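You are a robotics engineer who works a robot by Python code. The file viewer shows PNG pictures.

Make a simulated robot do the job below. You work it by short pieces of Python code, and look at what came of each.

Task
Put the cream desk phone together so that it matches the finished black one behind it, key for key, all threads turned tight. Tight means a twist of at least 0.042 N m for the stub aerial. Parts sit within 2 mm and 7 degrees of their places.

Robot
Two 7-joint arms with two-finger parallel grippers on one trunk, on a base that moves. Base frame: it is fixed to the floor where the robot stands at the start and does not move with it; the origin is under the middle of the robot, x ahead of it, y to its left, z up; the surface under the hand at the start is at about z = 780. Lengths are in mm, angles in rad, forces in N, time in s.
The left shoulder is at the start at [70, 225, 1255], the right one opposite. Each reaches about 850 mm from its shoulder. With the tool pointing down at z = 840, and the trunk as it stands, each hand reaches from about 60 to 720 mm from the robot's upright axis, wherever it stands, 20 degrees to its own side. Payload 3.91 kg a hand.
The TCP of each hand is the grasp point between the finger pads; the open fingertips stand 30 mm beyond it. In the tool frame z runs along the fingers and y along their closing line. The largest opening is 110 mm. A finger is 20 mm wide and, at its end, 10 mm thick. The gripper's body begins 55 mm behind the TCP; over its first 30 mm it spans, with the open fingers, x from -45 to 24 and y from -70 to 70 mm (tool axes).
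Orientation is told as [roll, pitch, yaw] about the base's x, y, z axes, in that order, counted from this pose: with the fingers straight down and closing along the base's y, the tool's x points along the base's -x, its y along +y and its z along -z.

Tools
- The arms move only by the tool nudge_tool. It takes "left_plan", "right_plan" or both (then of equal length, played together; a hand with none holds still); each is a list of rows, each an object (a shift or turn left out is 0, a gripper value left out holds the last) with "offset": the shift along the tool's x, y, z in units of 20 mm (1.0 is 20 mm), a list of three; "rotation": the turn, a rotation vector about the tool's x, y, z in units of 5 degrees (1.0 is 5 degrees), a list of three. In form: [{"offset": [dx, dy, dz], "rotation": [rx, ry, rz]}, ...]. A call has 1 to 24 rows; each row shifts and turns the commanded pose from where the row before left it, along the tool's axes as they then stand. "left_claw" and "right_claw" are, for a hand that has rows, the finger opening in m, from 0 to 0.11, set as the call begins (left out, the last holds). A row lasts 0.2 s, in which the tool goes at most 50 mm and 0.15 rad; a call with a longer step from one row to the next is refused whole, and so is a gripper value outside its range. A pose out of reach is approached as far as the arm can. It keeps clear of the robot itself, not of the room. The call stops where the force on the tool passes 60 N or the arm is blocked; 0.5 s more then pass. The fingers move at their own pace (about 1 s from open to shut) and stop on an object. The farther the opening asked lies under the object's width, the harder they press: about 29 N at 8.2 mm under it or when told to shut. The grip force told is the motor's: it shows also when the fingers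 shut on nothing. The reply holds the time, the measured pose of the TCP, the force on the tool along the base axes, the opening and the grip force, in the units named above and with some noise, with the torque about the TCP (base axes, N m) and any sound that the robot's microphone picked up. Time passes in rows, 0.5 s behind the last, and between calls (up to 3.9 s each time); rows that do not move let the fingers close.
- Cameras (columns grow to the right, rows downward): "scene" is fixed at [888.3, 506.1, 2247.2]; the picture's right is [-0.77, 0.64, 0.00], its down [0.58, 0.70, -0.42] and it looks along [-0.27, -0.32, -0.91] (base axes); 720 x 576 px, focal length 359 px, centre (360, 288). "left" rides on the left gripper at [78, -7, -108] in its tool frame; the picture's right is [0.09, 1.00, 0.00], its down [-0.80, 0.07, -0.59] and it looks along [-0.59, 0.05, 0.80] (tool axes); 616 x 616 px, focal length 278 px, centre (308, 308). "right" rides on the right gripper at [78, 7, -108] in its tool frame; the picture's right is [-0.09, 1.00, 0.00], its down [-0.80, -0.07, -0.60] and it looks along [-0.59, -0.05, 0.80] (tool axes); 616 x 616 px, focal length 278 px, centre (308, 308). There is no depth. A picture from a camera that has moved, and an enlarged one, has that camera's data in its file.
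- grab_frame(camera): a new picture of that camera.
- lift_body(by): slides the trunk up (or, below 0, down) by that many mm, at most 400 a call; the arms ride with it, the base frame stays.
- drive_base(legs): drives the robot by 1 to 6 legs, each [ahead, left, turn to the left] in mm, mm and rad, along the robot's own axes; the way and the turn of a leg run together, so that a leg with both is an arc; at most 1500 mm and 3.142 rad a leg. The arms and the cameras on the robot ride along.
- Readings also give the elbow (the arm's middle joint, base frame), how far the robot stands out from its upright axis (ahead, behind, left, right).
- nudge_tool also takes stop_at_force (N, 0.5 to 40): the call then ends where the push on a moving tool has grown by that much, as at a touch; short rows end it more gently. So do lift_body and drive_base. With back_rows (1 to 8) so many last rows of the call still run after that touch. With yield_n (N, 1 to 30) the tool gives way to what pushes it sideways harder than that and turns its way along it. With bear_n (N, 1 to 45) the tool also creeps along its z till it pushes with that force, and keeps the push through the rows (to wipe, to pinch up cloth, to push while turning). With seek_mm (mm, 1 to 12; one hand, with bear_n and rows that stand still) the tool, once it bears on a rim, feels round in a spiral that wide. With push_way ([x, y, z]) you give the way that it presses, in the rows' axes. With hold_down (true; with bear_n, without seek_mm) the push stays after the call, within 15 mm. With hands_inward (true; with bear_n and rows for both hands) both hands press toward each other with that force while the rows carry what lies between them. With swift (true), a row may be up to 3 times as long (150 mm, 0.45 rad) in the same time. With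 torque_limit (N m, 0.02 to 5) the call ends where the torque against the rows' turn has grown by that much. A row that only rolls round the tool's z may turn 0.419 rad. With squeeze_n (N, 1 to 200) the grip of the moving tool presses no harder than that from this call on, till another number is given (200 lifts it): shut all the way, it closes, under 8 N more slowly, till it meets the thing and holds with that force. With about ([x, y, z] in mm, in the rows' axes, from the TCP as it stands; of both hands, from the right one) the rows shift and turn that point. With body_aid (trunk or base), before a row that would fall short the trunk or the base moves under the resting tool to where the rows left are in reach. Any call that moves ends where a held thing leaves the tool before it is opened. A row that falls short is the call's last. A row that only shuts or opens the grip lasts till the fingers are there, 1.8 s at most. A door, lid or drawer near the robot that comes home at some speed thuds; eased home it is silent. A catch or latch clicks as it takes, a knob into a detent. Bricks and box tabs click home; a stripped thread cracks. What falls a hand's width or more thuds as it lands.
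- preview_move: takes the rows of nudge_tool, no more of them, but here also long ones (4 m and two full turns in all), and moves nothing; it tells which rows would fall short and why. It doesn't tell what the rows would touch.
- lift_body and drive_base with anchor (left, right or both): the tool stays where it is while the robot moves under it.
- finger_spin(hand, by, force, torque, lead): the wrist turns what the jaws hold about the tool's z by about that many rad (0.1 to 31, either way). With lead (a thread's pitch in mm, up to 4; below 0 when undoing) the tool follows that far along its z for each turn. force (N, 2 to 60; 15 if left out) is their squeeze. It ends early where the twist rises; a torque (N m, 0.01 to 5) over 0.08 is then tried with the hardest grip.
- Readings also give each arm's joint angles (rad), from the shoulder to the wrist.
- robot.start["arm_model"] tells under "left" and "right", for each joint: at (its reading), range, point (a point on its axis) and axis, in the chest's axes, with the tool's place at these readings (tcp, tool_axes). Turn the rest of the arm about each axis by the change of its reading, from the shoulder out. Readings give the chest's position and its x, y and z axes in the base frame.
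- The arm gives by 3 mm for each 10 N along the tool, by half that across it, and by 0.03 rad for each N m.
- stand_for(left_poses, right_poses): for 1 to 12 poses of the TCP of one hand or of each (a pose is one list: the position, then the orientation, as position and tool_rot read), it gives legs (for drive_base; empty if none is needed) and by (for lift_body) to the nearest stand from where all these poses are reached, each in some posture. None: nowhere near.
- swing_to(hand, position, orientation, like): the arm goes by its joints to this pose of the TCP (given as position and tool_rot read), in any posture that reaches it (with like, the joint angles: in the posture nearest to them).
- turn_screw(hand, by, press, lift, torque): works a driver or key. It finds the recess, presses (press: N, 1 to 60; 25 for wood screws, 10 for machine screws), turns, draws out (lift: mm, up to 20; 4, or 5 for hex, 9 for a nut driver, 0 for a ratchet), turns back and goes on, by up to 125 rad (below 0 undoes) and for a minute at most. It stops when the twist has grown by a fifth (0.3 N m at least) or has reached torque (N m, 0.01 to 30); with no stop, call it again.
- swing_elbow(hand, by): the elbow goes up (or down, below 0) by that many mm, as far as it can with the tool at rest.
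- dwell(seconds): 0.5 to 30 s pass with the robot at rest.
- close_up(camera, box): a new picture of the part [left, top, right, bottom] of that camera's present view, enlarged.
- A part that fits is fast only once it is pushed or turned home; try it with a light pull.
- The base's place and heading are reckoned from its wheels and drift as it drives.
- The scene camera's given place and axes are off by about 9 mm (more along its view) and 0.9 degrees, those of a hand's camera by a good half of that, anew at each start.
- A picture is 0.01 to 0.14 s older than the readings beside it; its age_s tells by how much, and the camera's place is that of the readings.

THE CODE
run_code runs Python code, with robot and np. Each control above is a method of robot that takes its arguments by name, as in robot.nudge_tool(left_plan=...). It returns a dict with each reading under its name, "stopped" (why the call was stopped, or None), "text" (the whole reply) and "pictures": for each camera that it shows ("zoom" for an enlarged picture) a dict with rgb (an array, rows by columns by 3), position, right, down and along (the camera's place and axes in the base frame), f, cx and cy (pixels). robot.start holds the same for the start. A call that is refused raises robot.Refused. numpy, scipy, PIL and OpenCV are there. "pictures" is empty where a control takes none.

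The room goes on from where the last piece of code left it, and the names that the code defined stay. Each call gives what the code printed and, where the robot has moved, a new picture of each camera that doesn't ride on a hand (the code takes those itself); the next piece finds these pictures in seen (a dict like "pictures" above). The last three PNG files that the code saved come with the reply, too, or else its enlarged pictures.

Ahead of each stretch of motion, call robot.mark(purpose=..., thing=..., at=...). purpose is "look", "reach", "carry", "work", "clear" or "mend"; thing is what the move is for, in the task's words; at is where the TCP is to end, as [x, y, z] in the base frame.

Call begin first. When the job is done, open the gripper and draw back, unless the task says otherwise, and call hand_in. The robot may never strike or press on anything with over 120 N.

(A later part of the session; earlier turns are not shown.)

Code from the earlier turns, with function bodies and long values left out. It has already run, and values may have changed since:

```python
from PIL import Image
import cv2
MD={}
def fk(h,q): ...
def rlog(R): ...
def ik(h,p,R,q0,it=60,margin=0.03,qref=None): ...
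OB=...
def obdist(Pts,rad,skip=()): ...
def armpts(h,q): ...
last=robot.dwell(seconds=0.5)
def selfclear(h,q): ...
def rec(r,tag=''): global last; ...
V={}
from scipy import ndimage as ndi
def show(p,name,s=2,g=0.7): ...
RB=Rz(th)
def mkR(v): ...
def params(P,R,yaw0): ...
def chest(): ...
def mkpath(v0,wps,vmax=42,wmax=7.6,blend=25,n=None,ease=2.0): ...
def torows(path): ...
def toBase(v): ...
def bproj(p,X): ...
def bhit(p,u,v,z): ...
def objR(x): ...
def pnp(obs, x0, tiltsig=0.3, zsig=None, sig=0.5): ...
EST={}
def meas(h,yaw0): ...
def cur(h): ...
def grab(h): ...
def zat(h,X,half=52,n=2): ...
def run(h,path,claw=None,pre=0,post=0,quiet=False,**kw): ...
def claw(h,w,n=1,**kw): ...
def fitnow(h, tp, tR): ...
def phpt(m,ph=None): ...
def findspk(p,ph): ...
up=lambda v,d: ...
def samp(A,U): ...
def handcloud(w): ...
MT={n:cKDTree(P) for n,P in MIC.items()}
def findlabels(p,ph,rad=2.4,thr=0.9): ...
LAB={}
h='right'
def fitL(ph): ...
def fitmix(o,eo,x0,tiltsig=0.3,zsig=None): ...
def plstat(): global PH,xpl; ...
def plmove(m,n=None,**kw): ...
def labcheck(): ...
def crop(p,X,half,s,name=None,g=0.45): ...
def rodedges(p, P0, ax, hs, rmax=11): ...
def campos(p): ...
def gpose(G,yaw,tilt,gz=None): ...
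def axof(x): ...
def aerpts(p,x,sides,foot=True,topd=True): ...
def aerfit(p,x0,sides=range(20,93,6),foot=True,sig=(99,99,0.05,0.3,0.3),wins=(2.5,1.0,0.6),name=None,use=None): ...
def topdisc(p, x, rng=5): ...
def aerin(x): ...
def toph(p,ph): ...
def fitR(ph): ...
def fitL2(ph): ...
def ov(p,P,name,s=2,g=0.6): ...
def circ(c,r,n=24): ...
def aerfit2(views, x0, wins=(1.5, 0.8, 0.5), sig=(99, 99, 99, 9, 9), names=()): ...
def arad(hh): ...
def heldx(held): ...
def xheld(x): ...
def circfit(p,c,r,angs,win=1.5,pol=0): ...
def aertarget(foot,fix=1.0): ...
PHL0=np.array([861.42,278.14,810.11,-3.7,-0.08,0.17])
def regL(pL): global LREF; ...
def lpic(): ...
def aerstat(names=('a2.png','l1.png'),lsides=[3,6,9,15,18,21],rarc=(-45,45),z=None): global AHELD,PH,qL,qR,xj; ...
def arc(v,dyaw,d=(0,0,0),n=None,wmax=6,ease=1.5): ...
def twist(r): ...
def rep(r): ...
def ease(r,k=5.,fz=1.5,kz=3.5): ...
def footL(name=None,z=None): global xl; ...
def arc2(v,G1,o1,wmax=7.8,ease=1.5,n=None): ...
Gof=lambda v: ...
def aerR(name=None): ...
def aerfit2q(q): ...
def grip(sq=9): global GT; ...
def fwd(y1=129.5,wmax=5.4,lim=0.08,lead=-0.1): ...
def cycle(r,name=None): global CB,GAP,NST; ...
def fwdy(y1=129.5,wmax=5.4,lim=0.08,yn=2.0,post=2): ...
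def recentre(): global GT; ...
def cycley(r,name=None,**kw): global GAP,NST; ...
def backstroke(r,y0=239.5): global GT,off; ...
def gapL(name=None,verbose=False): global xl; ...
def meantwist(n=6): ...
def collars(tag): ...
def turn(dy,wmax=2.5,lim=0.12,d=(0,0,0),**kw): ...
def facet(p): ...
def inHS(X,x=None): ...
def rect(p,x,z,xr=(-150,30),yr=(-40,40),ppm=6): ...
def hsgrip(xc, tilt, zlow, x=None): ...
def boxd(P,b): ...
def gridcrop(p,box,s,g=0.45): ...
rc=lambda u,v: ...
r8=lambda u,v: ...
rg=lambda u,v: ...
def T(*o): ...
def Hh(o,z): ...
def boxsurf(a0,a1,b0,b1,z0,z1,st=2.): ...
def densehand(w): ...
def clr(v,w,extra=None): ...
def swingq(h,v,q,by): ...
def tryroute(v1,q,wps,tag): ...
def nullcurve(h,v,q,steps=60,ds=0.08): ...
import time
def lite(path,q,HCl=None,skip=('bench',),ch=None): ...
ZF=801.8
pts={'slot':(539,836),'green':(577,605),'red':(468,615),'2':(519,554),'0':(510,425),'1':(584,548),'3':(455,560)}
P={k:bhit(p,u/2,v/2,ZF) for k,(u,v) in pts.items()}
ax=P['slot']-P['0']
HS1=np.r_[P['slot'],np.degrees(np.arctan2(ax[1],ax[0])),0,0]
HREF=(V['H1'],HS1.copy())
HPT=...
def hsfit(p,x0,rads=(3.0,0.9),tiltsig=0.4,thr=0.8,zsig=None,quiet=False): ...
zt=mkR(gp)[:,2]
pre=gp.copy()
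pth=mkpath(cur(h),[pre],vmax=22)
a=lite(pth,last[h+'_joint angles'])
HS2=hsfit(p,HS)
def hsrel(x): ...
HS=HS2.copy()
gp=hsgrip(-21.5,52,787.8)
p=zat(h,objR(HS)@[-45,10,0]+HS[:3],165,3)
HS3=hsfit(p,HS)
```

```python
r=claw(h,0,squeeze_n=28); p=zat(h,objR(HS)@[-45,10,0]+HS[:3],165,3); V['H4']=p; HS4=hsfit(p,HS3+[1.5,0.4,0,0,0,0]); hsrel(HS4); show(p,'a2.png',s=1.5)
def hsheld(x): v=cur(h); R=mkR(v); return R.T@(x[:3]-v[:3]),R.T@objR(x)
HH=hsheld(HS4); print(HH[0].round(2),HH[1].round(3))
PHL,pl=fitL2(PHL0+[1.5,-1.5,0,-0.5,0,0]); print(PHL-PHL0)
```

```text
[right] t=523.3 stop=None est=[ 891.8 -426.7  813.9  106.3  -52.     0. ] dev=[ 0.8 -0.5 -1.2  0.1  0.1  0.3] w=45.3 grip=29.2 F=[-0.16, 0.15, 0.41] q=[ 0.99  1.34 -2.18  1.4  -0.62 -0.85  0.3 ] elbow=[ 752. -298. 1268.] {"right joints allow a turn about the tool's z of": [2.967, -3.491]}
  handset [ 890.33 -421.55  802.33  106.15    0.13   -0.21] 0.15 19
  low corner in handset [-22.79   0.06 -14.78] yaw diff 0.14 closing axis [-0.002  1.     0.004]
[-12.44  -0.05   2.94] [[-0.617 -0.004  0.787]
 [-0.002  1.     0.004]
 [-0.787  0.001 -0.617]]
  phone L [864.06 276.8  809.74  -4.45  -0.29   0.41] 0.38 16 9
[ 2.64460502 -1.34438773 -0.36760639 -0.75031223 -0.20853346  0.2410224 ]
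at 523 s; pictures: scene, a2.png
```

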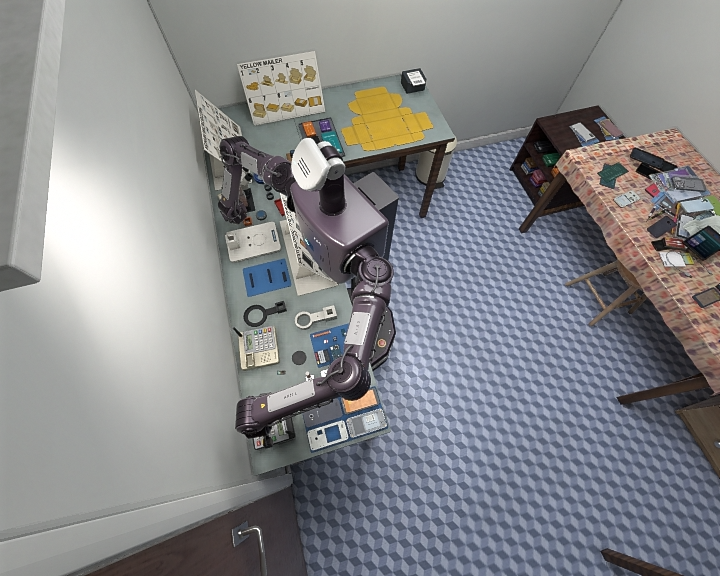

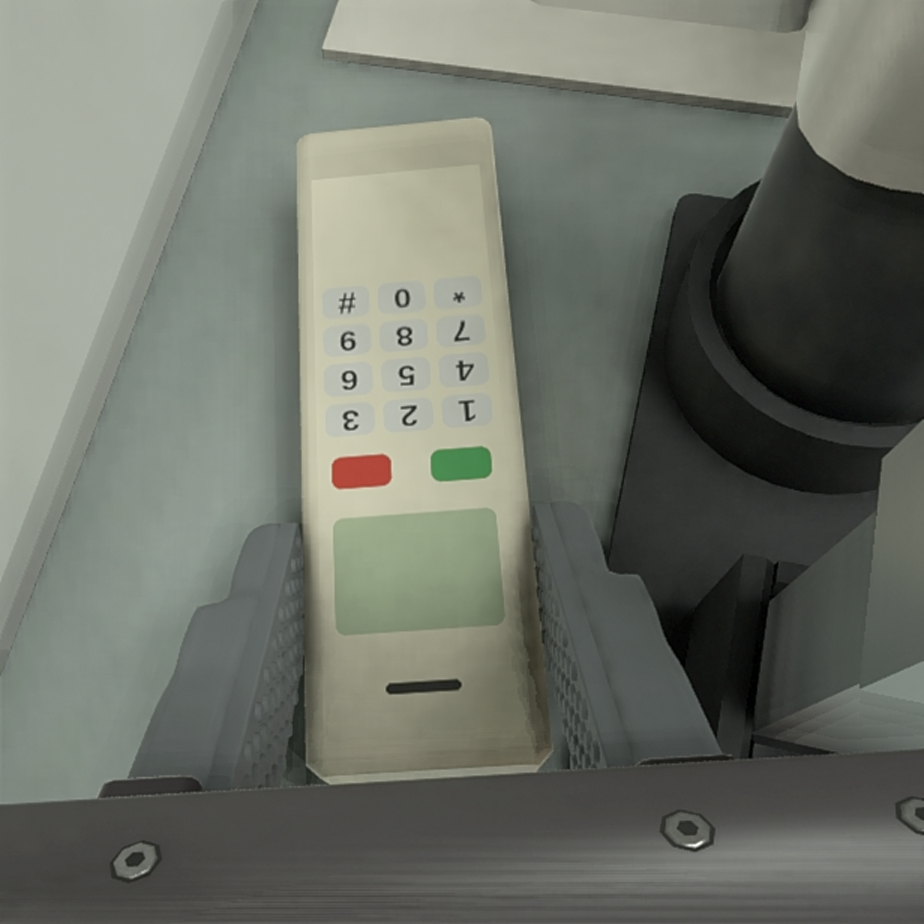

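```python
PH=np.array([863.3,274.7,810,-4.6,-0.1,0.3]); OB.pop('handset',None); OB['aerial']=(944,959,225,240,914)
RHP=np.array([[0,0,-1],[0,1,0],[1,0,0.]])  # handset axes in the phone
CC=np.array([60.4,78.7]); HB=np.array([-135.3,0,-11.])  # cradle centre, handset's bottom centre
def hstarget(bottom,held=None,yaw0=-4.6):
    held=HH if held is None else held; Rh=objR(PH)@RHP; R=Rh@held[1].T; o=phpt(bottom)-Rh@HB; return params(o-R@held[0],R,yaw0)
HCL=boxsurf(-135,15,-23,23,-22,0,8)@HH[1].T+HH[0]
hov2=hstarget([CC[0]-2,CC[1],25.6+20]); fin=hstarget([*CC,0]); print(hov2.round(1),fin.round(1))
HAND=np.vstack([handcloud(45.3),HCL]); SK=('micpost','michead','micbase','eyep2')
def objclear(path):
    best=(1e9,'')
    for v in path:
        P=HAND@mkR(v).T+v[:3]; d=obdist(P,0.,SK); best=min(best,d[:2])
        if v[1]<-250:
            for n in('post','head'): best=min(best,(round(float(MT[n].query(P)[0].min()),1),n))
    return best
v0=cur(h); zt=mkR(v0)[:,2]; l1=v0.copy(); l1[:3]+=[2,6,28]; l2=v0.copy(); l2[:3]+=[-8,85,95]; l2[4]+=6
pl_=mkpath(v0,[l1,l2],vmax=25,blend=12); print([objclear([v]) for v in pl_]); q0=last[h+'_joint angles']; ql=lite(pl_,q0)['q']
best=[]; t0=time.time(); rng=np.random.default_rng(2)
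while time.time()-t0<80:
    w1=[rng.uniform(810,890),rng.uniform(-230,-60),rng.uniform(950,1040),rng.uniform(50,120),rng.uniform(-35,20),0]
    w2=[rng.uniform(810,890),rng.uniform(100,280),rng.uniform(990,1050),rng.uniform(-5,60),rng.uniform(10,45),0]
    p=mkpath(l2,[w1,w2,hov2],vmax=44,wmax=7.8); a=lite(p,ql)
    if a['fails']: continue
    oc=objclear(p[1:-2]); best.append((round(len(p)-1+max(0,40-a['arm'])*0.5+max(0,30-oc[0])*0.5+max(0,50-a['slf'])*0.2+max(0,a['dq']-0.4)*20,1),len(p)-1,a['arm'],oc,float(a['dq']),a['slf'],a['e'],a['q'],np.round(w1),np.round(w2)))
best.sort(key=lambda a:a[0]); print(len(best))
for b in best[:6]: print(b)
```

```text
[904.9 349.4 986.   -4.5  38.2   0.2] [907.  349.4 940.4  -4.5  38.2   0.2]
[(2.2, 'bench'), (6.7, 'bench'), (12.3, 'post'), (18.0, 'post'), (21.7, 'post'), (27.0, 'head'), (29.6, 'head'), (31.2, 'head'), (31.8, 'head')]
9
(np.float64(35.8), 23, 52.2, (22.8, 'cradle'), 0.86, 56, array([ 766.,   11., 1084.]), array([ 0.62,  0.07, -1.04,  1.58, -0.56, -1.77,  1.94]), array([ 813., -189., 1021.,   83.,  -18.,    0.]), array([ 857.,  172., 1013.,   53.,   43.,    0.]))
(np.float64(37.8), 26, 33.3, (22.2, 'cradle'), 0.5, 37, array([ 748.,   38., 1081.]), array([ 0.58, -0.05, -0.87,  1.48, -1.09, -1.83,  2.32]), array([ 848., -185., 1013.,   70.,   -8.,    0.]), array([ 867.,  218., 1014.,   53.,   45.,    0.]))
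(np.float64(40.9), 26, 37.8, (12.7, 'durrapost'), 0.47, 31, array([ 742.,   47., 1080.]), array([ 0.57, -0.08, -0.83,  1.45, -1.22, -1.85,  2.41]), array([ 867., -207., 1005.,   96.,   12.,    0.]), array([838., 244., 996.,  41.,  45.,   0.]))
(np.float64(41.2), 25, 57.8, (12.0, 'aerial'), 0.76, 70, array([ 779.,    0., 1092.]), array([ 0.67,  0.12, -1.19,  1.61, -0.07, -1.75,  1.6 ]), array([ 840., -220.,  997.,  104.,  -29.,    0.]), array([ 864.,  112., 1007.,   45.,   44.,    0.]))
(np.float64(48.4), 24, 18.4, (20.4, 'aerial'), 0.76, 42, array([ 753.,   29., 1081.]), array([ 0.59, -0.01, -0.92,  1.51, -0.95, -1.8 ,  2.22]), array([ 839., -133., 1021.,   97.,   -9.,    0.]), array([ 858.,  156., 1046.,   41.,   44.,    0.]))
(np.float64(48.7), 25, 21.8, (14.1, 'durrapost'), 0.55, 32, array([ 744.,   44., 1080.]), array([ 0.57, -0.07, -0.84,  1.46, -1.19, -1.85,  2.39]), array([813., -87., 979., 112.,  -3.,   0.]), array([ 829.,  172., 1001.,   46.,   43.,    0.]))
at 523 s; pictures: none, as the robot has not moved
```

```python
def postures(v,n=150,dz=0,hh='right'):
    Rs,ts=chest(); ts=ts+[0,0,dz]; rng=np.random.default_rng(0); sol=[]; lim=MD[hh]['rng']
    for i in range(n):
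        q,ok=ik(hh,Rs.T@(v[:3]-ts),Rs.T@mkR(v),rng.uniform(lim[:,0],lim[:,1]),margin=0.02,it=50)
        if ok: P,ra=armpts(hh,q); sol.append(((fk(hh,q)[2][3]@Rs.T+ts).round(0),q.round(2),obdist(P@Rs.T+ts,ra),round(selfclear(hh,q))))
    sol.sort(key=lambda a:a[1][2]); out=[]
    for s in sol:
        if not out or min(np.abs(s[1]-o[1]).max() for o in out)>0.45: out.append(s)
    return out
for dz in(0,100,-100):
    print('trunk',dz)
    for s in postures(fin,dz=dz): print('  ',s)
```

```text
trunk 0
   (array([ 807.,  162., 1344.]), array([ 1.69, -0.38, -2.34,  1.35, -1.19, -0.26, -2.49]), (118.6, 'wall', 5), 109)
   (array([ 769.,   54., 1102.]), array([ 0.73, -0.05, -1.54,  1.27,  1.43, -1.67,  0.42]), (79.4, 'card11', 5), 54)
   (array([ 780.,   16., 1097.]), array([ 0.71,  0.08, -1.46,  1.44,  0.8 , -1.66,  0.99]), (86.9, 'card11', 5), 67)
   (array([ 780.,    0., 1093.]), array([ 0.68,  0.12, -1.35,  1.5 ,  0.32, -1.65,  1.37]), (85.3, 'card11', 5), 70)
   (array([ 777.,   -1., 1090.]), array([ 0.66,  0.12, -1.22,  1.51, -0.21, -1.65,  1.77]), (81.0, 'card11', 5), 68)
   (array([ 774.,   11., 1090.]), array([ 0.65,  0.08, -1.12,  1.46, -0.67, -1.65,  2.13]), (78.1, 'card11', 5), 63)
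   (array([ 771.,   41., 1099.]), array([ 0.69, -0.02, -1.03,  1.33, -1.26, -1.67,  2.63]), (79.6, 'card11', 5), 56)
trunk 100
   (array([ 798.,  158., 1346.]), array([ 1.34, -0.38, -2.38,  1.03, -1.12, -0.46, -2.68]), (128.0, 'wall', 5), 101)
   (array([ 808.,   70., 1249.]), array([ 0.95, -0.06, -1.63,  1.05, -1.05, -1.18,  2.91]), (101.6, 'wall', 16), 88)
   (array([ 792.,   34., 1214.]), array([ 0.79,  0.03, -1.45,  1.16, -0.69, -1.36,  2.43]), (107.0, 'wall', 16), 74)
   (array([ 761.,   12., 1181.]), array([ 0.62,  0.07, -1.42,  1.23,  0.2 , -1.42,  1.57]), (121.6, 'card11', 8), 52)
   (array([ 734.,   24., 1168.]), array([ 0.54, -0.  , -1.38,  1.16,  0.68, -1.36,  1.09]), (94.0, 'card11', 8), 27)
   (array([ 691.,   50., 1157.]), array([ 0.42, -0.14, -1.22,  1.06,  1.03, -1.19,  0.63]), (69.0, 'card11', 5), -11)
   (array([ 620.,   93., 1160.]), array([ 0.22, -0.38, -0.79,  1.  ,  1.17, -0.76,  0.15]), (64.0, 'card11', 5), -55)
trunk -100
   (array([ 782.,  154., 1341.]), array([ 2.06, -0.38, -2.28,  1.56, -1.15, -0.02, -2.41]), (140.1, 'wall', 13), 88)
   (array([ 832.,   36., 1061.]), array([ 1.  ,  0.07, -1.58,  1.57,  1.1 , -1.98,  0.76]), (72.2, 'card11', 2), 107)
   (array([ 814.,   16., 1030.]), array([ 0.86,  0.11, -1.39,  1.64,  0.65, -1.9 ,  1.04]), (53.8, 'card11', 2), 95)
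   (array([ 793.,    8., 1006.]), array([ 0.74,  0.11, -1.2 ,  1.68,  0.16, -1.86,  1.36]), (37.3, 'card11', 2), 79)
   (array([771.,  15., 990.]), array([ 0.64,  0.06, -1.02,  1.68, -0.3 , -1.87,  1.65]), (20.6, 'card11', 3), 60)
   (array([725.,  60., 976.]), array([ 0.52, -0.15, -0.7 ,  1.56, -1.12, -1.99,  2.17]), (-12.0, 'card11', 3), 18)
at 523 s; pictures: none, as the robot has not moved
```

```python
Rs,ts=chest(); CH=(Rs,ts+[0,0,105]); vl=up(v0,105); print([objclear([up(v0,z)]) for z in range(10,106,15)])
hov2=hstarget([CC[0]-2,CC[1],25.6+22]); l2=vl+[-6,75,22,0,3,0]
best=[]; t0=time.time(); rng=np.random.default_rng(3)
while time.time()-t0<90:
    w1=[rng.uniform(810,890),rng.uniform(-200,-20),rng.uniform(970,1040),rng.uniform(40,110),rng.uniform(-35,25),0]
    w2=[rng.uniform(830,890),rng.uniform(150,300),rng.uniform(1000,1040),rng.uniform(-5,45),rng.uniform(15,42),0]
    p=mkpath(vl,[l2,w1,w2,hov2],vmax=46,wmax=8.0); a=lite(p,q0,ch=CH)
    if a['fails']: continue
    oc=objclear(p[4:-3]); b=lite(mkpath(hov2,[fin]),a['q'],ch=CH)
    best.append((round(len(p)-1+max(0,40-a['arm'])*0.5+max(0,30-oc[0])*0.5+max(0,50-a['slf'])*0.2+max(0,a['dq']-0.35)*20+b['fails']*9,1),len(p)-1,a['arm'],oc,float(a['dq']),a['slf'],a['e'],a['q'],b['q'],np.round(w1),np.round(w2)))
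best.sort(key=lambda a:a[0]); print(len(best))
for b in best[:6]: print(b)
```

```text
[(8.4, 'post'), (8.4, 'post'), (10.4, 'post'), (10.4, 'post'), (10.4, 'post'), (10.5, 'post'), (10.4, 'post')]
234
(22.4, 22, 44.7, (29.1, 'cradle'), 0.19, 89, array([ 810.,   64., 1252.]), array([ 0.93, -0.04, -1.47,  1.15, -1.27, -1.29,  2.99]), array([ 0.95, -0.07, -1.65,  1.04, -1.02, -1.17,  2.89]), array([ 814., -135., 1038.,   76.,  -14.,    0.]), array([ 845.,  194., 1001.,   30.,   16.,    0.]))
(23.0, 23, 55.6, (33.4, 'post'), 0.22, 89, array([ 810.,   64., 1253.]), array([ 0.94, -0.04, -1.48,  1.15, -1.27, -1.29,  3.  ]), array([ 0.95, -0.07, -1.65,  1.04, -1.02, -1.17,  2.9 ]), array([ 812., -190., 1036.,   95.,  -13.,    0.]), array([ 842.,  280., 1032.,   28.,   29.,    0.]))
(23.0, 23, 59.0, (36.4, 'post'), 0.23, 89, array([ 810.,   64., 1253.]), array([ 0.93, -0.04, -1.47,  1.15, -1.27, -1.29,  2.99]), array([ 0.95, -0.07, -1.65,  1.04, -1.02, -1.17,  2.89]), array([ 827., -192.,  983.,  100.,  -15.,    0.]), array([ 855.,  190., 1030.,   30.,   25.,    0.]))
(23.0, 23, 41.5, (32.3, 'durrapost'), 0.3, 87, array([ 808.,   62., 1249.]), array([ 0.92, -0.04, -1.46,  1.15, -1.25, -1.31,  2.97]), array([ 0.94, -0.06, -1.64,  1.05, -1.01, -1.18,  2.88]), array([ 846., -153.,  972.,   82.,   -3.,    0.]), array([ 831.,  171., 1038.,   31.,   21.,    0.]))
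(23.0, 23, 58.0, (32.3, 'post'), 0.2, 75, array([ 793.,   34., 1220.]), array([ 0.79,  0.03, -1.32,  1.24, -0.97, -1.46,  2.59]), array([ 0.84,  0.  , -1.51,  1.11, -0.81, -1.3 ,  2.6 ]), array([ 817., -167.,  977.,   96.,  -19.,    0.]), array([ 839.,  248., 1010.,   24.,   36.,    0.]))
(24.0, 24, 44.8, (33.9, 'cradle'), 0.2, 89, array([ 810.,   64., 1253.]), array([ 0.93, -0.04, -1.47,  1.15, -1.27, -1.29,  3.  ]), array([ 0.95, -0.07, -1.65,  1.04, -1.02, -1.17,  2.89]), array([ 840., -184., 1016.,  105.,  -23.,    0.]), array([ 868.,  195., 1030.,   31.,   21.,    0.]))
at 523 s; pictures: none, as the robot has not moved
```

```python
robot.mark(purpose='carry',thing='handset',at=[float(x) for x in toBase(fin)[:3]])
z_before=last['chest position'][2]; r=rec(robot.lift_body(by=105),'lift'); print(r['t'],r['stopped'],r.get('heard'),r['chest position'],z_before,r[h+'_force'],r[h+'_torque'],r[h+'_width'])
for k in('left','right'): EST[k][2]+=105; print(k,(meas(k,EST[k][3])-EST[k]).round(1))
x=fitnow(h,*HH); p=zat(h,objR(x)@[-45,10,0]+x[:3],165,3); xh=hsfit(p,x,tiltsig=3,rads=(4,1,0.6)); print((xh-x).round(2)); show(p,'a2.png',s=1.5); HH=hsheld(xh)
```

```text
525.2 None None [474.4, -39.8, 1433.2] 1323.6 [-0.6, -0.6, -0.7] [0.06, -0.02, 0.0] 45.3
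left [ 2.4 -0.3 -0.5  0.   0.  -0.2]
right [ 1.8 -1.3 -2.6  0.4  0.2  0.5]
  handset [ 890.31 -421.58  907.44  106.21   -0.18   -0.47] 0.15 19
[-0.02 -0.03  0.11  0.07 -0.31 -0.25]
at 525 s; pictures: scene, a2.png
```

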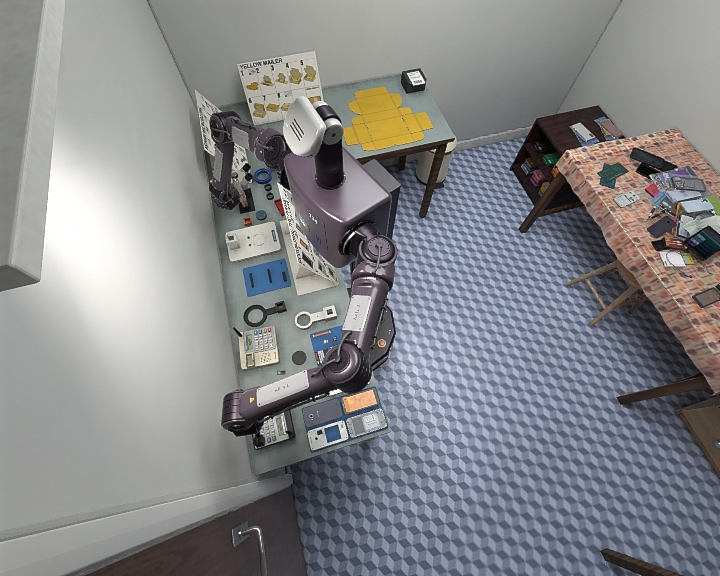

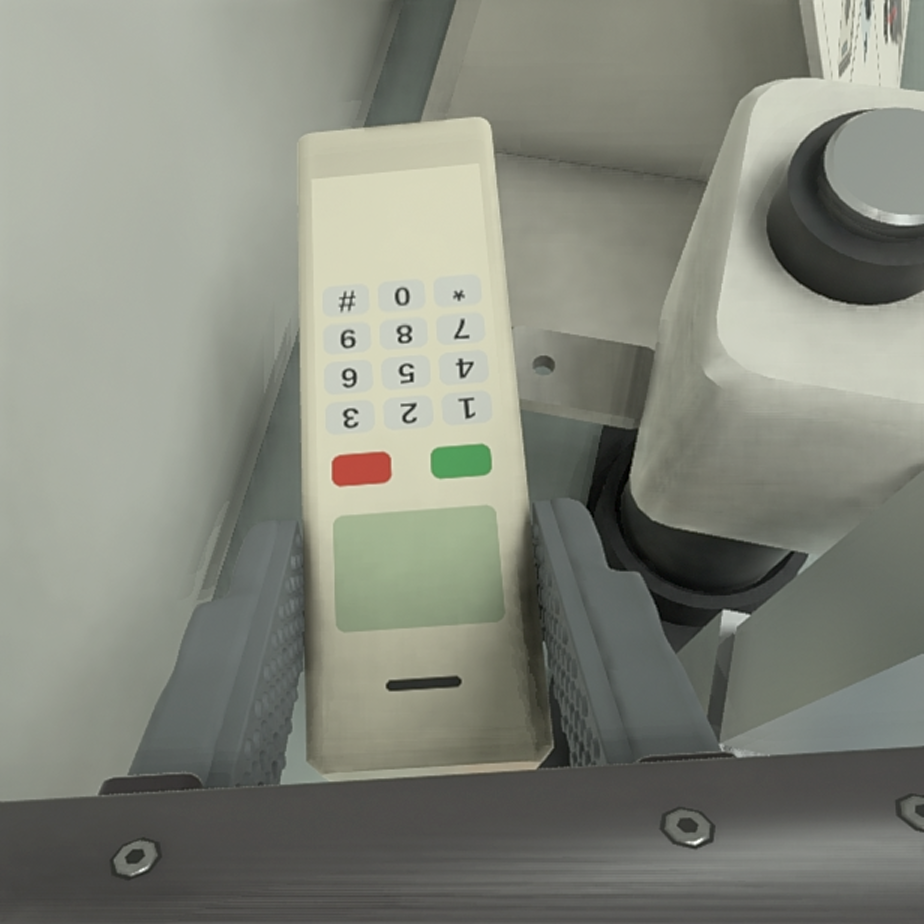

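```python
EST[h][:3]+=[1,-0.7,-1.5]; vl=cur(h); hov2=hstarget([CC[0]-2,CC[1],25.6+22]); l2=vl+[-6,75,22,0,3,0]
pth=mkpath(vl,[l2,[817,-167,985,96,-19,0],[839,248,1012,24,36,0],hov2],vmax=45,wmax=7.8); a=lite(pth,last[h+'_joint angles']); print(len(pth)-1,{k:a[k] for k in a if k!='Q'}); oc=[objclear([v]) for v in pth]; print(oc)
pv=robot.preview_move(right_plan=torows(pth))['text'] if len(pth)<=25 else 'long'; print(pv)
if not a['fails'] and a['arm']>35 and 'every row' in pv and min(o[0] for o in oc[3:])>14:
    r=run(h,pth); print(r.get('heard')); p=grab(h); show(p,'a1.png',s=1.8); pl=zat('left',phpt([60,78,40],PHL),45,3); show(pl,'l1.png',s=1.6)
```

```text
24 {'fails': 0, 'arm': 57.4, 'slf': 74, 'q': array([ 0.76,  0.05, -1.32,  1.27, -0.84, -1.46,  2.46]), 'dq': np.float64(0.18), 'e': array([ 791.,   26., 1219.])}
[(9.7, 'post'), (18.0, 'post'), (23.6, 'head'), (29.6, 'head'), (36.2, 'post'), (38.1, 'post'), (65.5, 'durrapost'), (58.7, 'durrapost'), (60.9, 'durrapost'), (66.2, 'durrapost'), (78.7, 'durra'), (81.2, 'durra'), (92.7, 'bench'), (91.4, 'bench'), (90.3, 'blockB'), (65.2, 'blockB'), (66.5, 'blockB'), (53.9, 'cream'), (51.5, 'cream'), (54.7, 'cream'), (50.6, 'cream'), (33.7, 'cradle'), (26.4, 'cradle'), (22.5, 'cradle'), (21.2, 'cradle')]
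every row is in reach
  [right] t=531.0 stop=None est=[905.3 348.8 988.6  -4.1  37.7   0.1] dev=[ 0.6 -0.8  0.9  0.3 -0.4 -0.4] w=45.3 grip=28.8 F=[0.0, 0.0, -1.4] q=[ 0.75  0.06 -1.29  1.29 -0.89 -1.48  2.5 ] elbow=[ 789.   26. 1216.] {"right joints allow a turn about the tool's z of": [2.443, -4.712]}
None
at 531 s; pictures: scene, a1.png, l1.png
```

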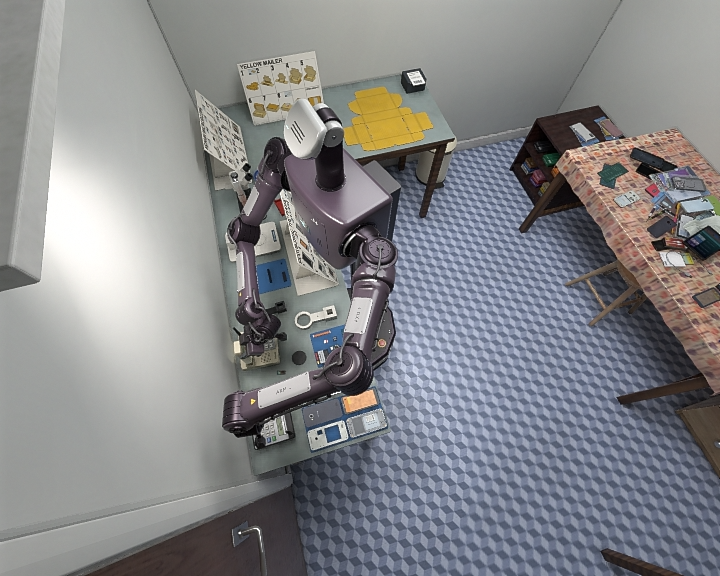

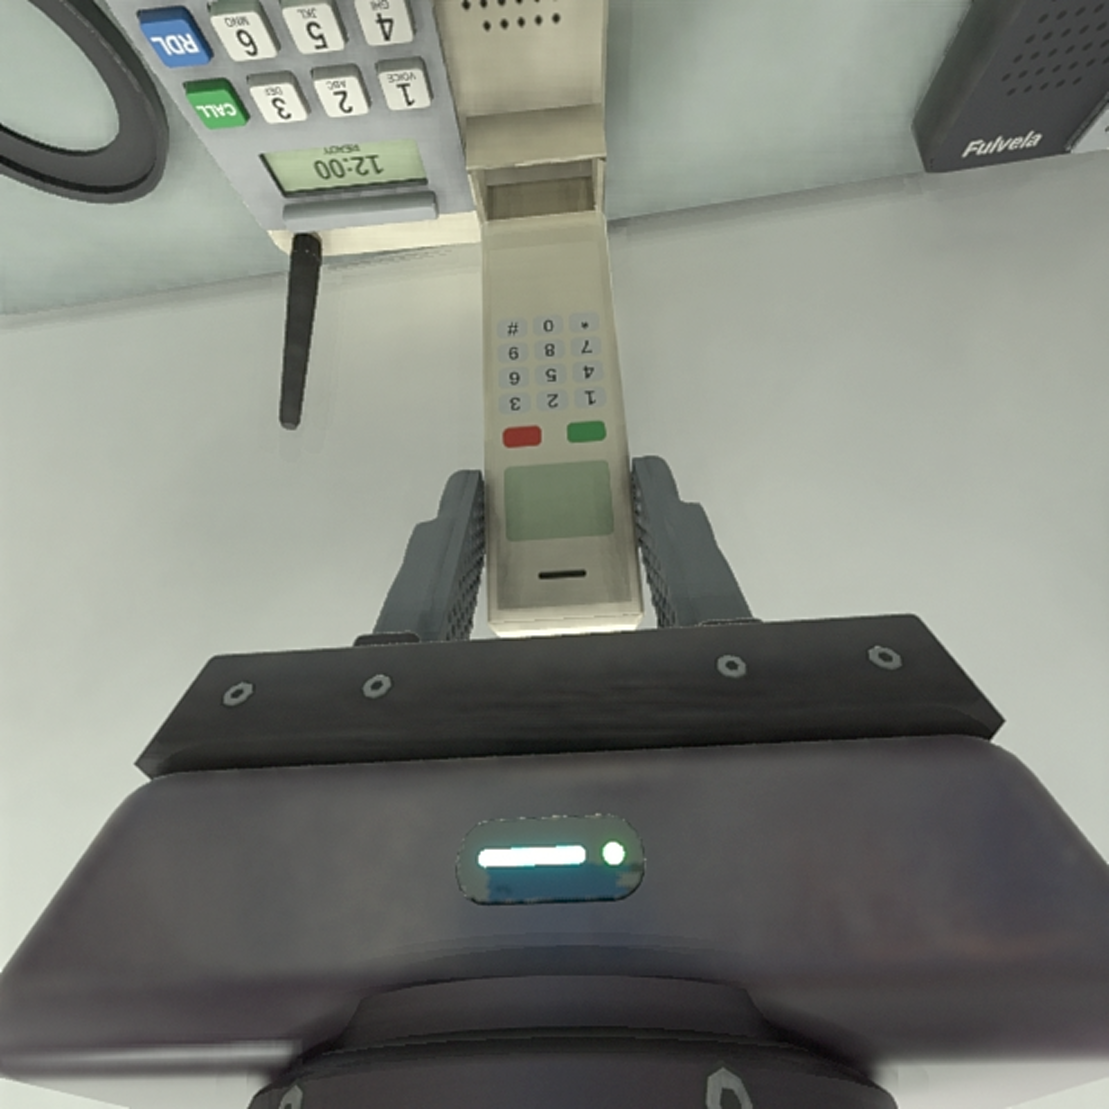

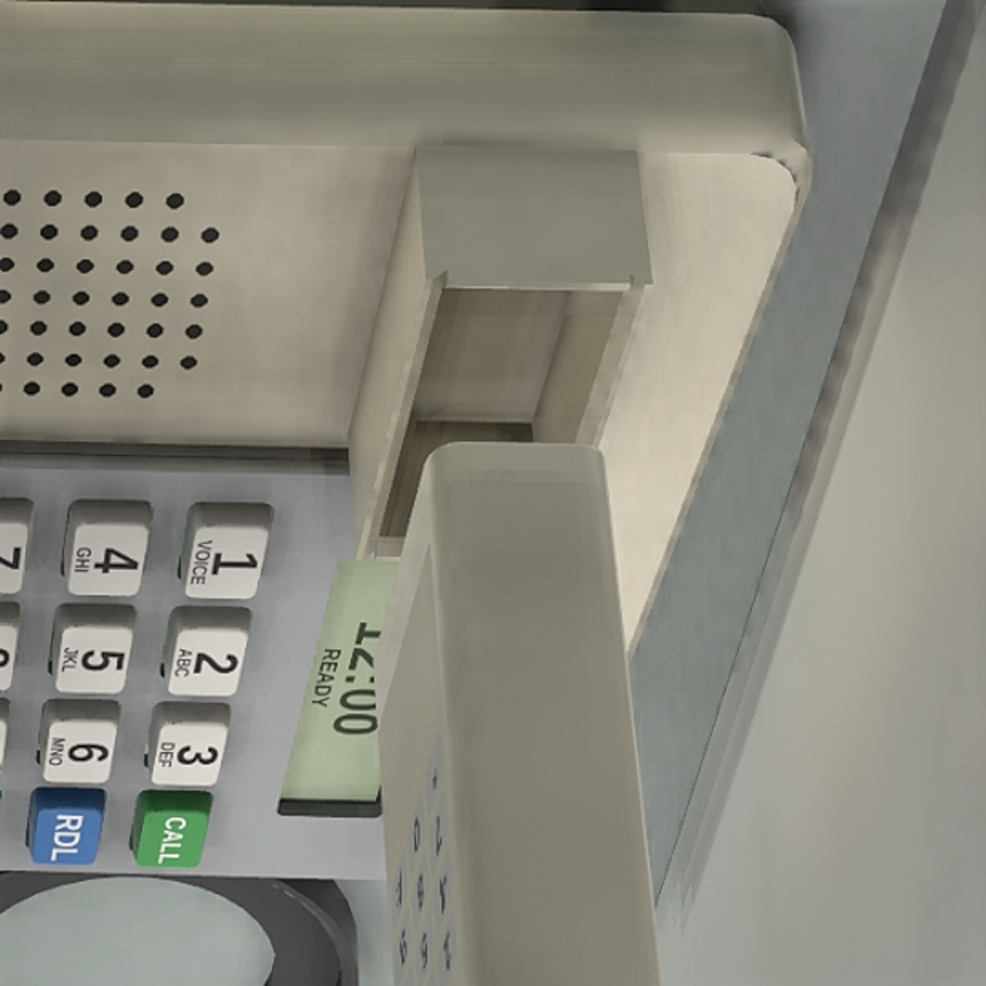

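```python
def tofr(p,R,o):
    q=dict(p); M=RB@R.T@RB.T; q['position']=RB@(R.T@(campos(p)-o))
    for k in('right','down','along'): q[k]=M@np.array(p[k],float)
    return q
def fitR2(ph):
    x=np.array(ph,float); pc=zat(h,phpt([35,35,10],x),125,3); LAB.clear()
    o=findlabels(pc,x,rad=5.4,thr=0.75)
    if len(o)>=4: x,e=pnp(o,x,tiltsig=0.1,zsig=2)
    for it in range(3):
        LAB.clear(); ol=[(p_,m+[0.45,0.15,0],uv) for p_,m,uv in findlabels(pc,x,rad=1.2,thr=0.8)] if it<2 else ol
        o2=findspk(pc,x); x,e=fitmix(ol+o2,[],x,tiltsig=0.5)
    print('  phone R',x.round(2),round(e,2),len(ol),len(o2)); return x,pc
def fitL3(ph):
    x=np.array(ph,float); pc=zat('left',phpt([20,35,8],x),56,3)
    for it,(rad,thr) in enumerate(((5.4,0.75),(1.2,0.8))):
        LAB.clear(); ol=[(p_,m+[0.45,0.15,0],uv) for p_,m,uv in findlabels(pc,x,rad=rad,thr=thr)]
        if len(ol)>=4 and it==0: x,e=pnp(ol,x,tiltsig=0.1,zsig=1)
    for it in range(2): o2=findspk(pc,x); x,e=fitmix(ol+o2,[],x,tiltsig=0.5)
    print('  phone L',x.round(2),round(e,2),len(ol),len(o2)); return x,pc
def hsnow():
    global HH
    v=cur(h); R=mkR(v)@HH[1]; o=v[:3]+mkR(v)@HH[0]; p=zat(h,o+R@[-60,0,0],150,3); d=hsfit(tofr(p,R,o),np.zeros(6),tiltsig=2,rads=(3,0.9),thr=0.75)
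    HH=(HH[0]+HH[1]@d[:3],HH[1]@objR(d)); return p
def hsinph():
    v=cur(h); Rp=objR(PH); R=Rp.T@mkR(v)@HH[1]; o=Rp.T@(v[:3]+mkR(v)@HH[0]-PH[:3]); print('  bottom in phone',(o+R@HB).round(2),'turn xyz',np.degrees(rlog(R@RHP.T)).round(2)); return R,o
def boxedges(lo,hi,st=3):
    P=[]
    for ax in range(3):
        t=np.linspace(lo[ax],hi[ax],int((hi[ax]-lo[ax])/st)+2); o=[i for i in range(3) if i!=ax]
        for a in(lo[o[0]],hi[o[0]]):
            for b in(lo[o[1]],hi[o[1]]): Q=np.zeros((len(t),3)); Q[:,ax]=t; Q[:,o[0]]=a; Q[:,o[1]]=b; P.append(Q)
    return np.vstack(P)
def hsshow():
    R,o=hsinph(); Hb=boxedges([-135.3,-22.8,-22],[-90,22.8,0])@R.T+o; Cb=boxedges([45.1,52.3,0],[75.7,105,25.6])
    for k,ph,half,nm in((h,PH,60,'a2.png'),('left',PHL,36,'l1.png')):
        q=toph(zat(k,phpt([60,78,30],ph),half,3),ph); im=cv2.resize((255*(q['rgb']/255.)**0.8).astype(np.uint8),None,fx=2,fy=2,interpolation=cv2.INTER_CUBIC)
        for P,c in((Hb,(255,0,0)),(Cb,(0,0,255))):
            for u in bproj(q,P): cv2.circle(im,tuple((2*u).round().astype(int).tolist()),2,c,-1)
        Image.fromarray(im).save(nm); V['hs'+k]=q
PH,pc=fitR2(PH); PHL,pl=fitL3(PHL); hsnow(); hsshow()
```

```text
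phone R [863.25 273.05 809.2   -5.08  -0.21   0.02] 0.22 5 5
  phone L [864.58 273.45 809.1   -4.62   0.01   0.29] 0.16 16 45
  handset [-0.08 -0.11 -0.35 -0.06  0.09  0.21] 0.17 20
  bottom in phone [57.75 79.84 48.99] turn xyz [0.15 0.43 0.74]
at 531 s; pictures: a2.png, l1.png
```

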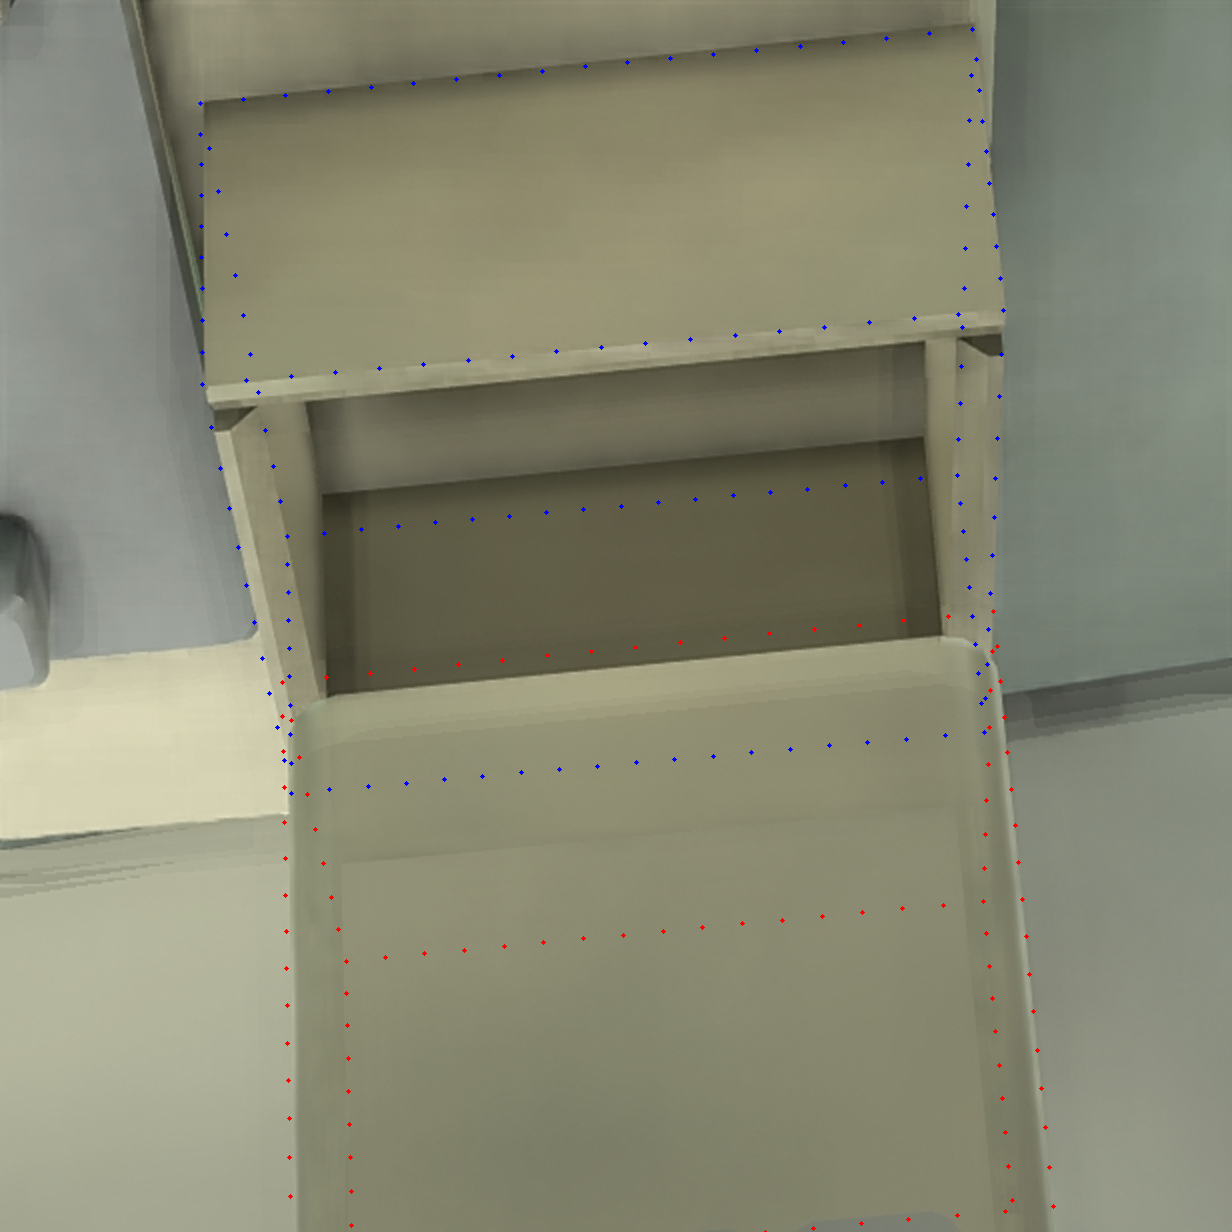

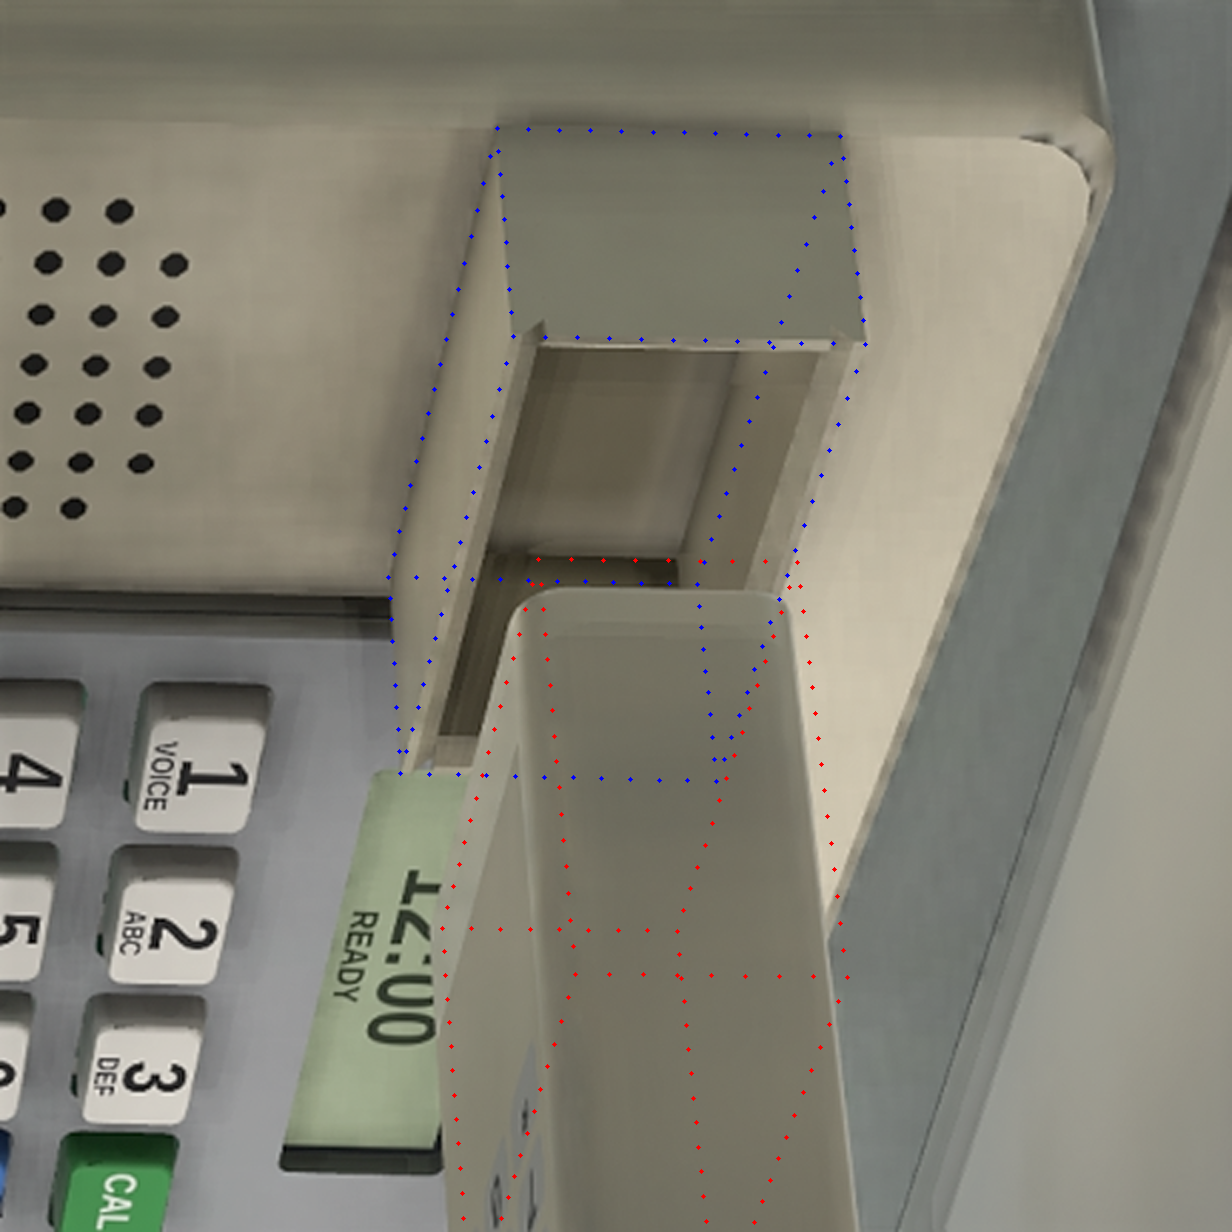

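```python
def hssil(q,R,o,xs,rad=3.5,W=22.8,T=22.):
    # silhouette points of the rounded section, and outward normals
    c=R.T@(campos(q)-o); P=[];N=[]
    cs=np.array([[sy*(W-rad),-T/2+sz*(T/2-rad)] for sy in(-1,1) for sz in(-1,1)]); th=np.linspace(0,2*np.pi,180,endpoint=False); n=np.c_[np.cos(th),np.sin(th)]
    pts=cs[(n@cs.T).argmax(1)]+rad*n; d0=np.array([0,-T/2])-c[1:]; d=pts-c[1:]; ang=np.arctan2(d0[0]*d[:,1]-d0[1]*d[:,0],d@d0)
    for i in(ang.argmin(),ang.argmax()):
        for x in xs: P.append(o+R@np.r_[x,pts[i]]); N.append(R@np.r_[0,n[i]])
    return np.array(P),np.array(N)
def edgeoff(q,P,N,win=2.2):
    G=ndi.gaussian_filter(q['rgb'].astype(float),(1.0,1.0,0)); t=np.arange(-win,win,0.04); out=[]
    for Pi,Ni in zip(P,N):
        U=bproj(q,Pi+t[:,None]*Ni); g=sum(np.gradient(samp(G[...,c],U))**2 for c in range(3)); out.append(t[g.argmax()])
    return np.array(out)
def hsedges():
    R,o=hsinph()
    for k,xs in((h,np.arange(-128,-90,5.)),('left',np.arange(-128,-90,5.))):
        q=V['hs'+k]; P,N=hssil(q,R,o,xs); e=edgeoff(q,P,N).reshape(2,-1); print('  ',k,'normals',N[0].round(2),N[-1].round(2),'\n    ',e[0].round(1),e[1].round(1))
    q=V['hs'+h]; zs=np.arange(6,22,3.); P=np.array([[45.1,y,z] for y in(52.3,105) for z in zs]); N=np.array([[0,s,0] for s in(-1,1) for z in zs]); print('   cradle sides R',edgeoff(q,P,N,1.2).reshape(2,-1).round(1).tolist())
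    q=V['hsleft']; P=np.array([[x,105,z] for x in(45.1,75.7) for z in zs]); N=np.array([[s,0,0] for s in(-1,1) for z in zs]); print('   cradle sides L',edgeoff(q,P,N,1.2).reshape(2,-1).round(1).tolist())
hsedges()
v=cur(h); w=hstarget([CC[0]+1.0,CC[1]+0.1,29.6]); print((w-v).round(2))
r=run(h,mkpath(v,[up(w,8),w],vmax=8,blend=3),post=2); PH,pc=fitR2(PH); PHL,pl=fitL3(PHL); hsnow(); hsshow(); hsedges()
```

```text
bottom in phone [57.75 79.84 48.99] turn xyz [0.15 0.43 0.74]
   right normals [-0.16 -0.99 -0.  ] [-0.12  0.99  0.  ] 
     [0.2 0.2 0.1 0.  0.1 0.2 0.1 0.2] [ 0.4  0.  -0.   0.4  0.4  0.   0.1  0. ]
   left normals [-0.97 -0.25  0.01] [ 0.95  0.32 -0.01] 
     [-0.3  2.2  2.   2.   2.1 -2.2 -2.  -2.2] [-0.2 -0.3 -0.2 -0.3 -0.2 -0.4 -0.4 -0.6]
   cradle sides R [[-0.2, -0.2, -0.2, -0.2, 1.0, -0.2], [0.8, 0.6, 0.2, 0.1, 0.2, 0.2]]
   cradle sides L [[0.9, 0.0, 0.2, 0.2, 0.2, 0.2], [0.2, 0.1, 0.2, 0.1, 0.0, 0.1]]
[  2.69  -0.63 -19.55  -0.62   0.43  -0.2 ]
  [right] t=532.5 stop=None est=[907.9 348.  969.1  -4.8  38.1  -0.1] dev=[-0.8 -1.5  0.1 -0.4 -0.1  0.4] w=45.3 grip=28.6 F=[0.14, 0.13, -1.24] q=[ 0.77  0.06 -1.37  1.24 -0.82 -1.43  2.51] elbow=[ 792.   27. 1220.] {"right joints allow a turn about the tool's z of": [2.443, -4.014]}
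  phone R [864.67 275.16 810.09  -4.7   -0.58   0.09] 0.15 7 12
  phone L [864.55 273.51 808.93  -4.62   0.02   0.24] 0.16 16 45
  handset [ 0.03 -0.01  0.14 -0.01 -0.09  0.  ] 0.14 20
  bottom in phone [60.8  76.07 28.28] turn xyz [-0.02  0.29 -0.41]
  bottom in phone [60.8  76.07 28.28] turn xyz [-0.02  0.29 -0.41]
   right normals [-0.18 -0.98  0.  ] [-0.1  1.   0. ] 
     [0.3 0.3 0.3 0.1 0.1 0.2 0.2 0.2] [0.9 1.  0.4 0.4 0.  0.4 0.  0. ]
   left normals [-0.97 -0.24  0.  ] [ 0.94  0.34 -0.  ] 
     [ 0.   1.4  2.2  2.2  2.2 -2.2 -2.   0.7] [-0.4 -0.8 -0.8 -0.7 -0.8 -0.9 -1.  -1.1]
   cradle sides R [[-0.2, 1.2, -0.2, -0.2, 0.1, -0.2], [0.7, 0.3, 0.2, 0.2, 0.1, 0.1]]
   cradle sides L [[0.9, -0.0, 0.2, 0.2, 0.2, 0.2], [0.2, 0.1, 0.2, 0.2, 0.0, 0.2]]
at 533 s; pictures: scene, a2.png, l1.png
```

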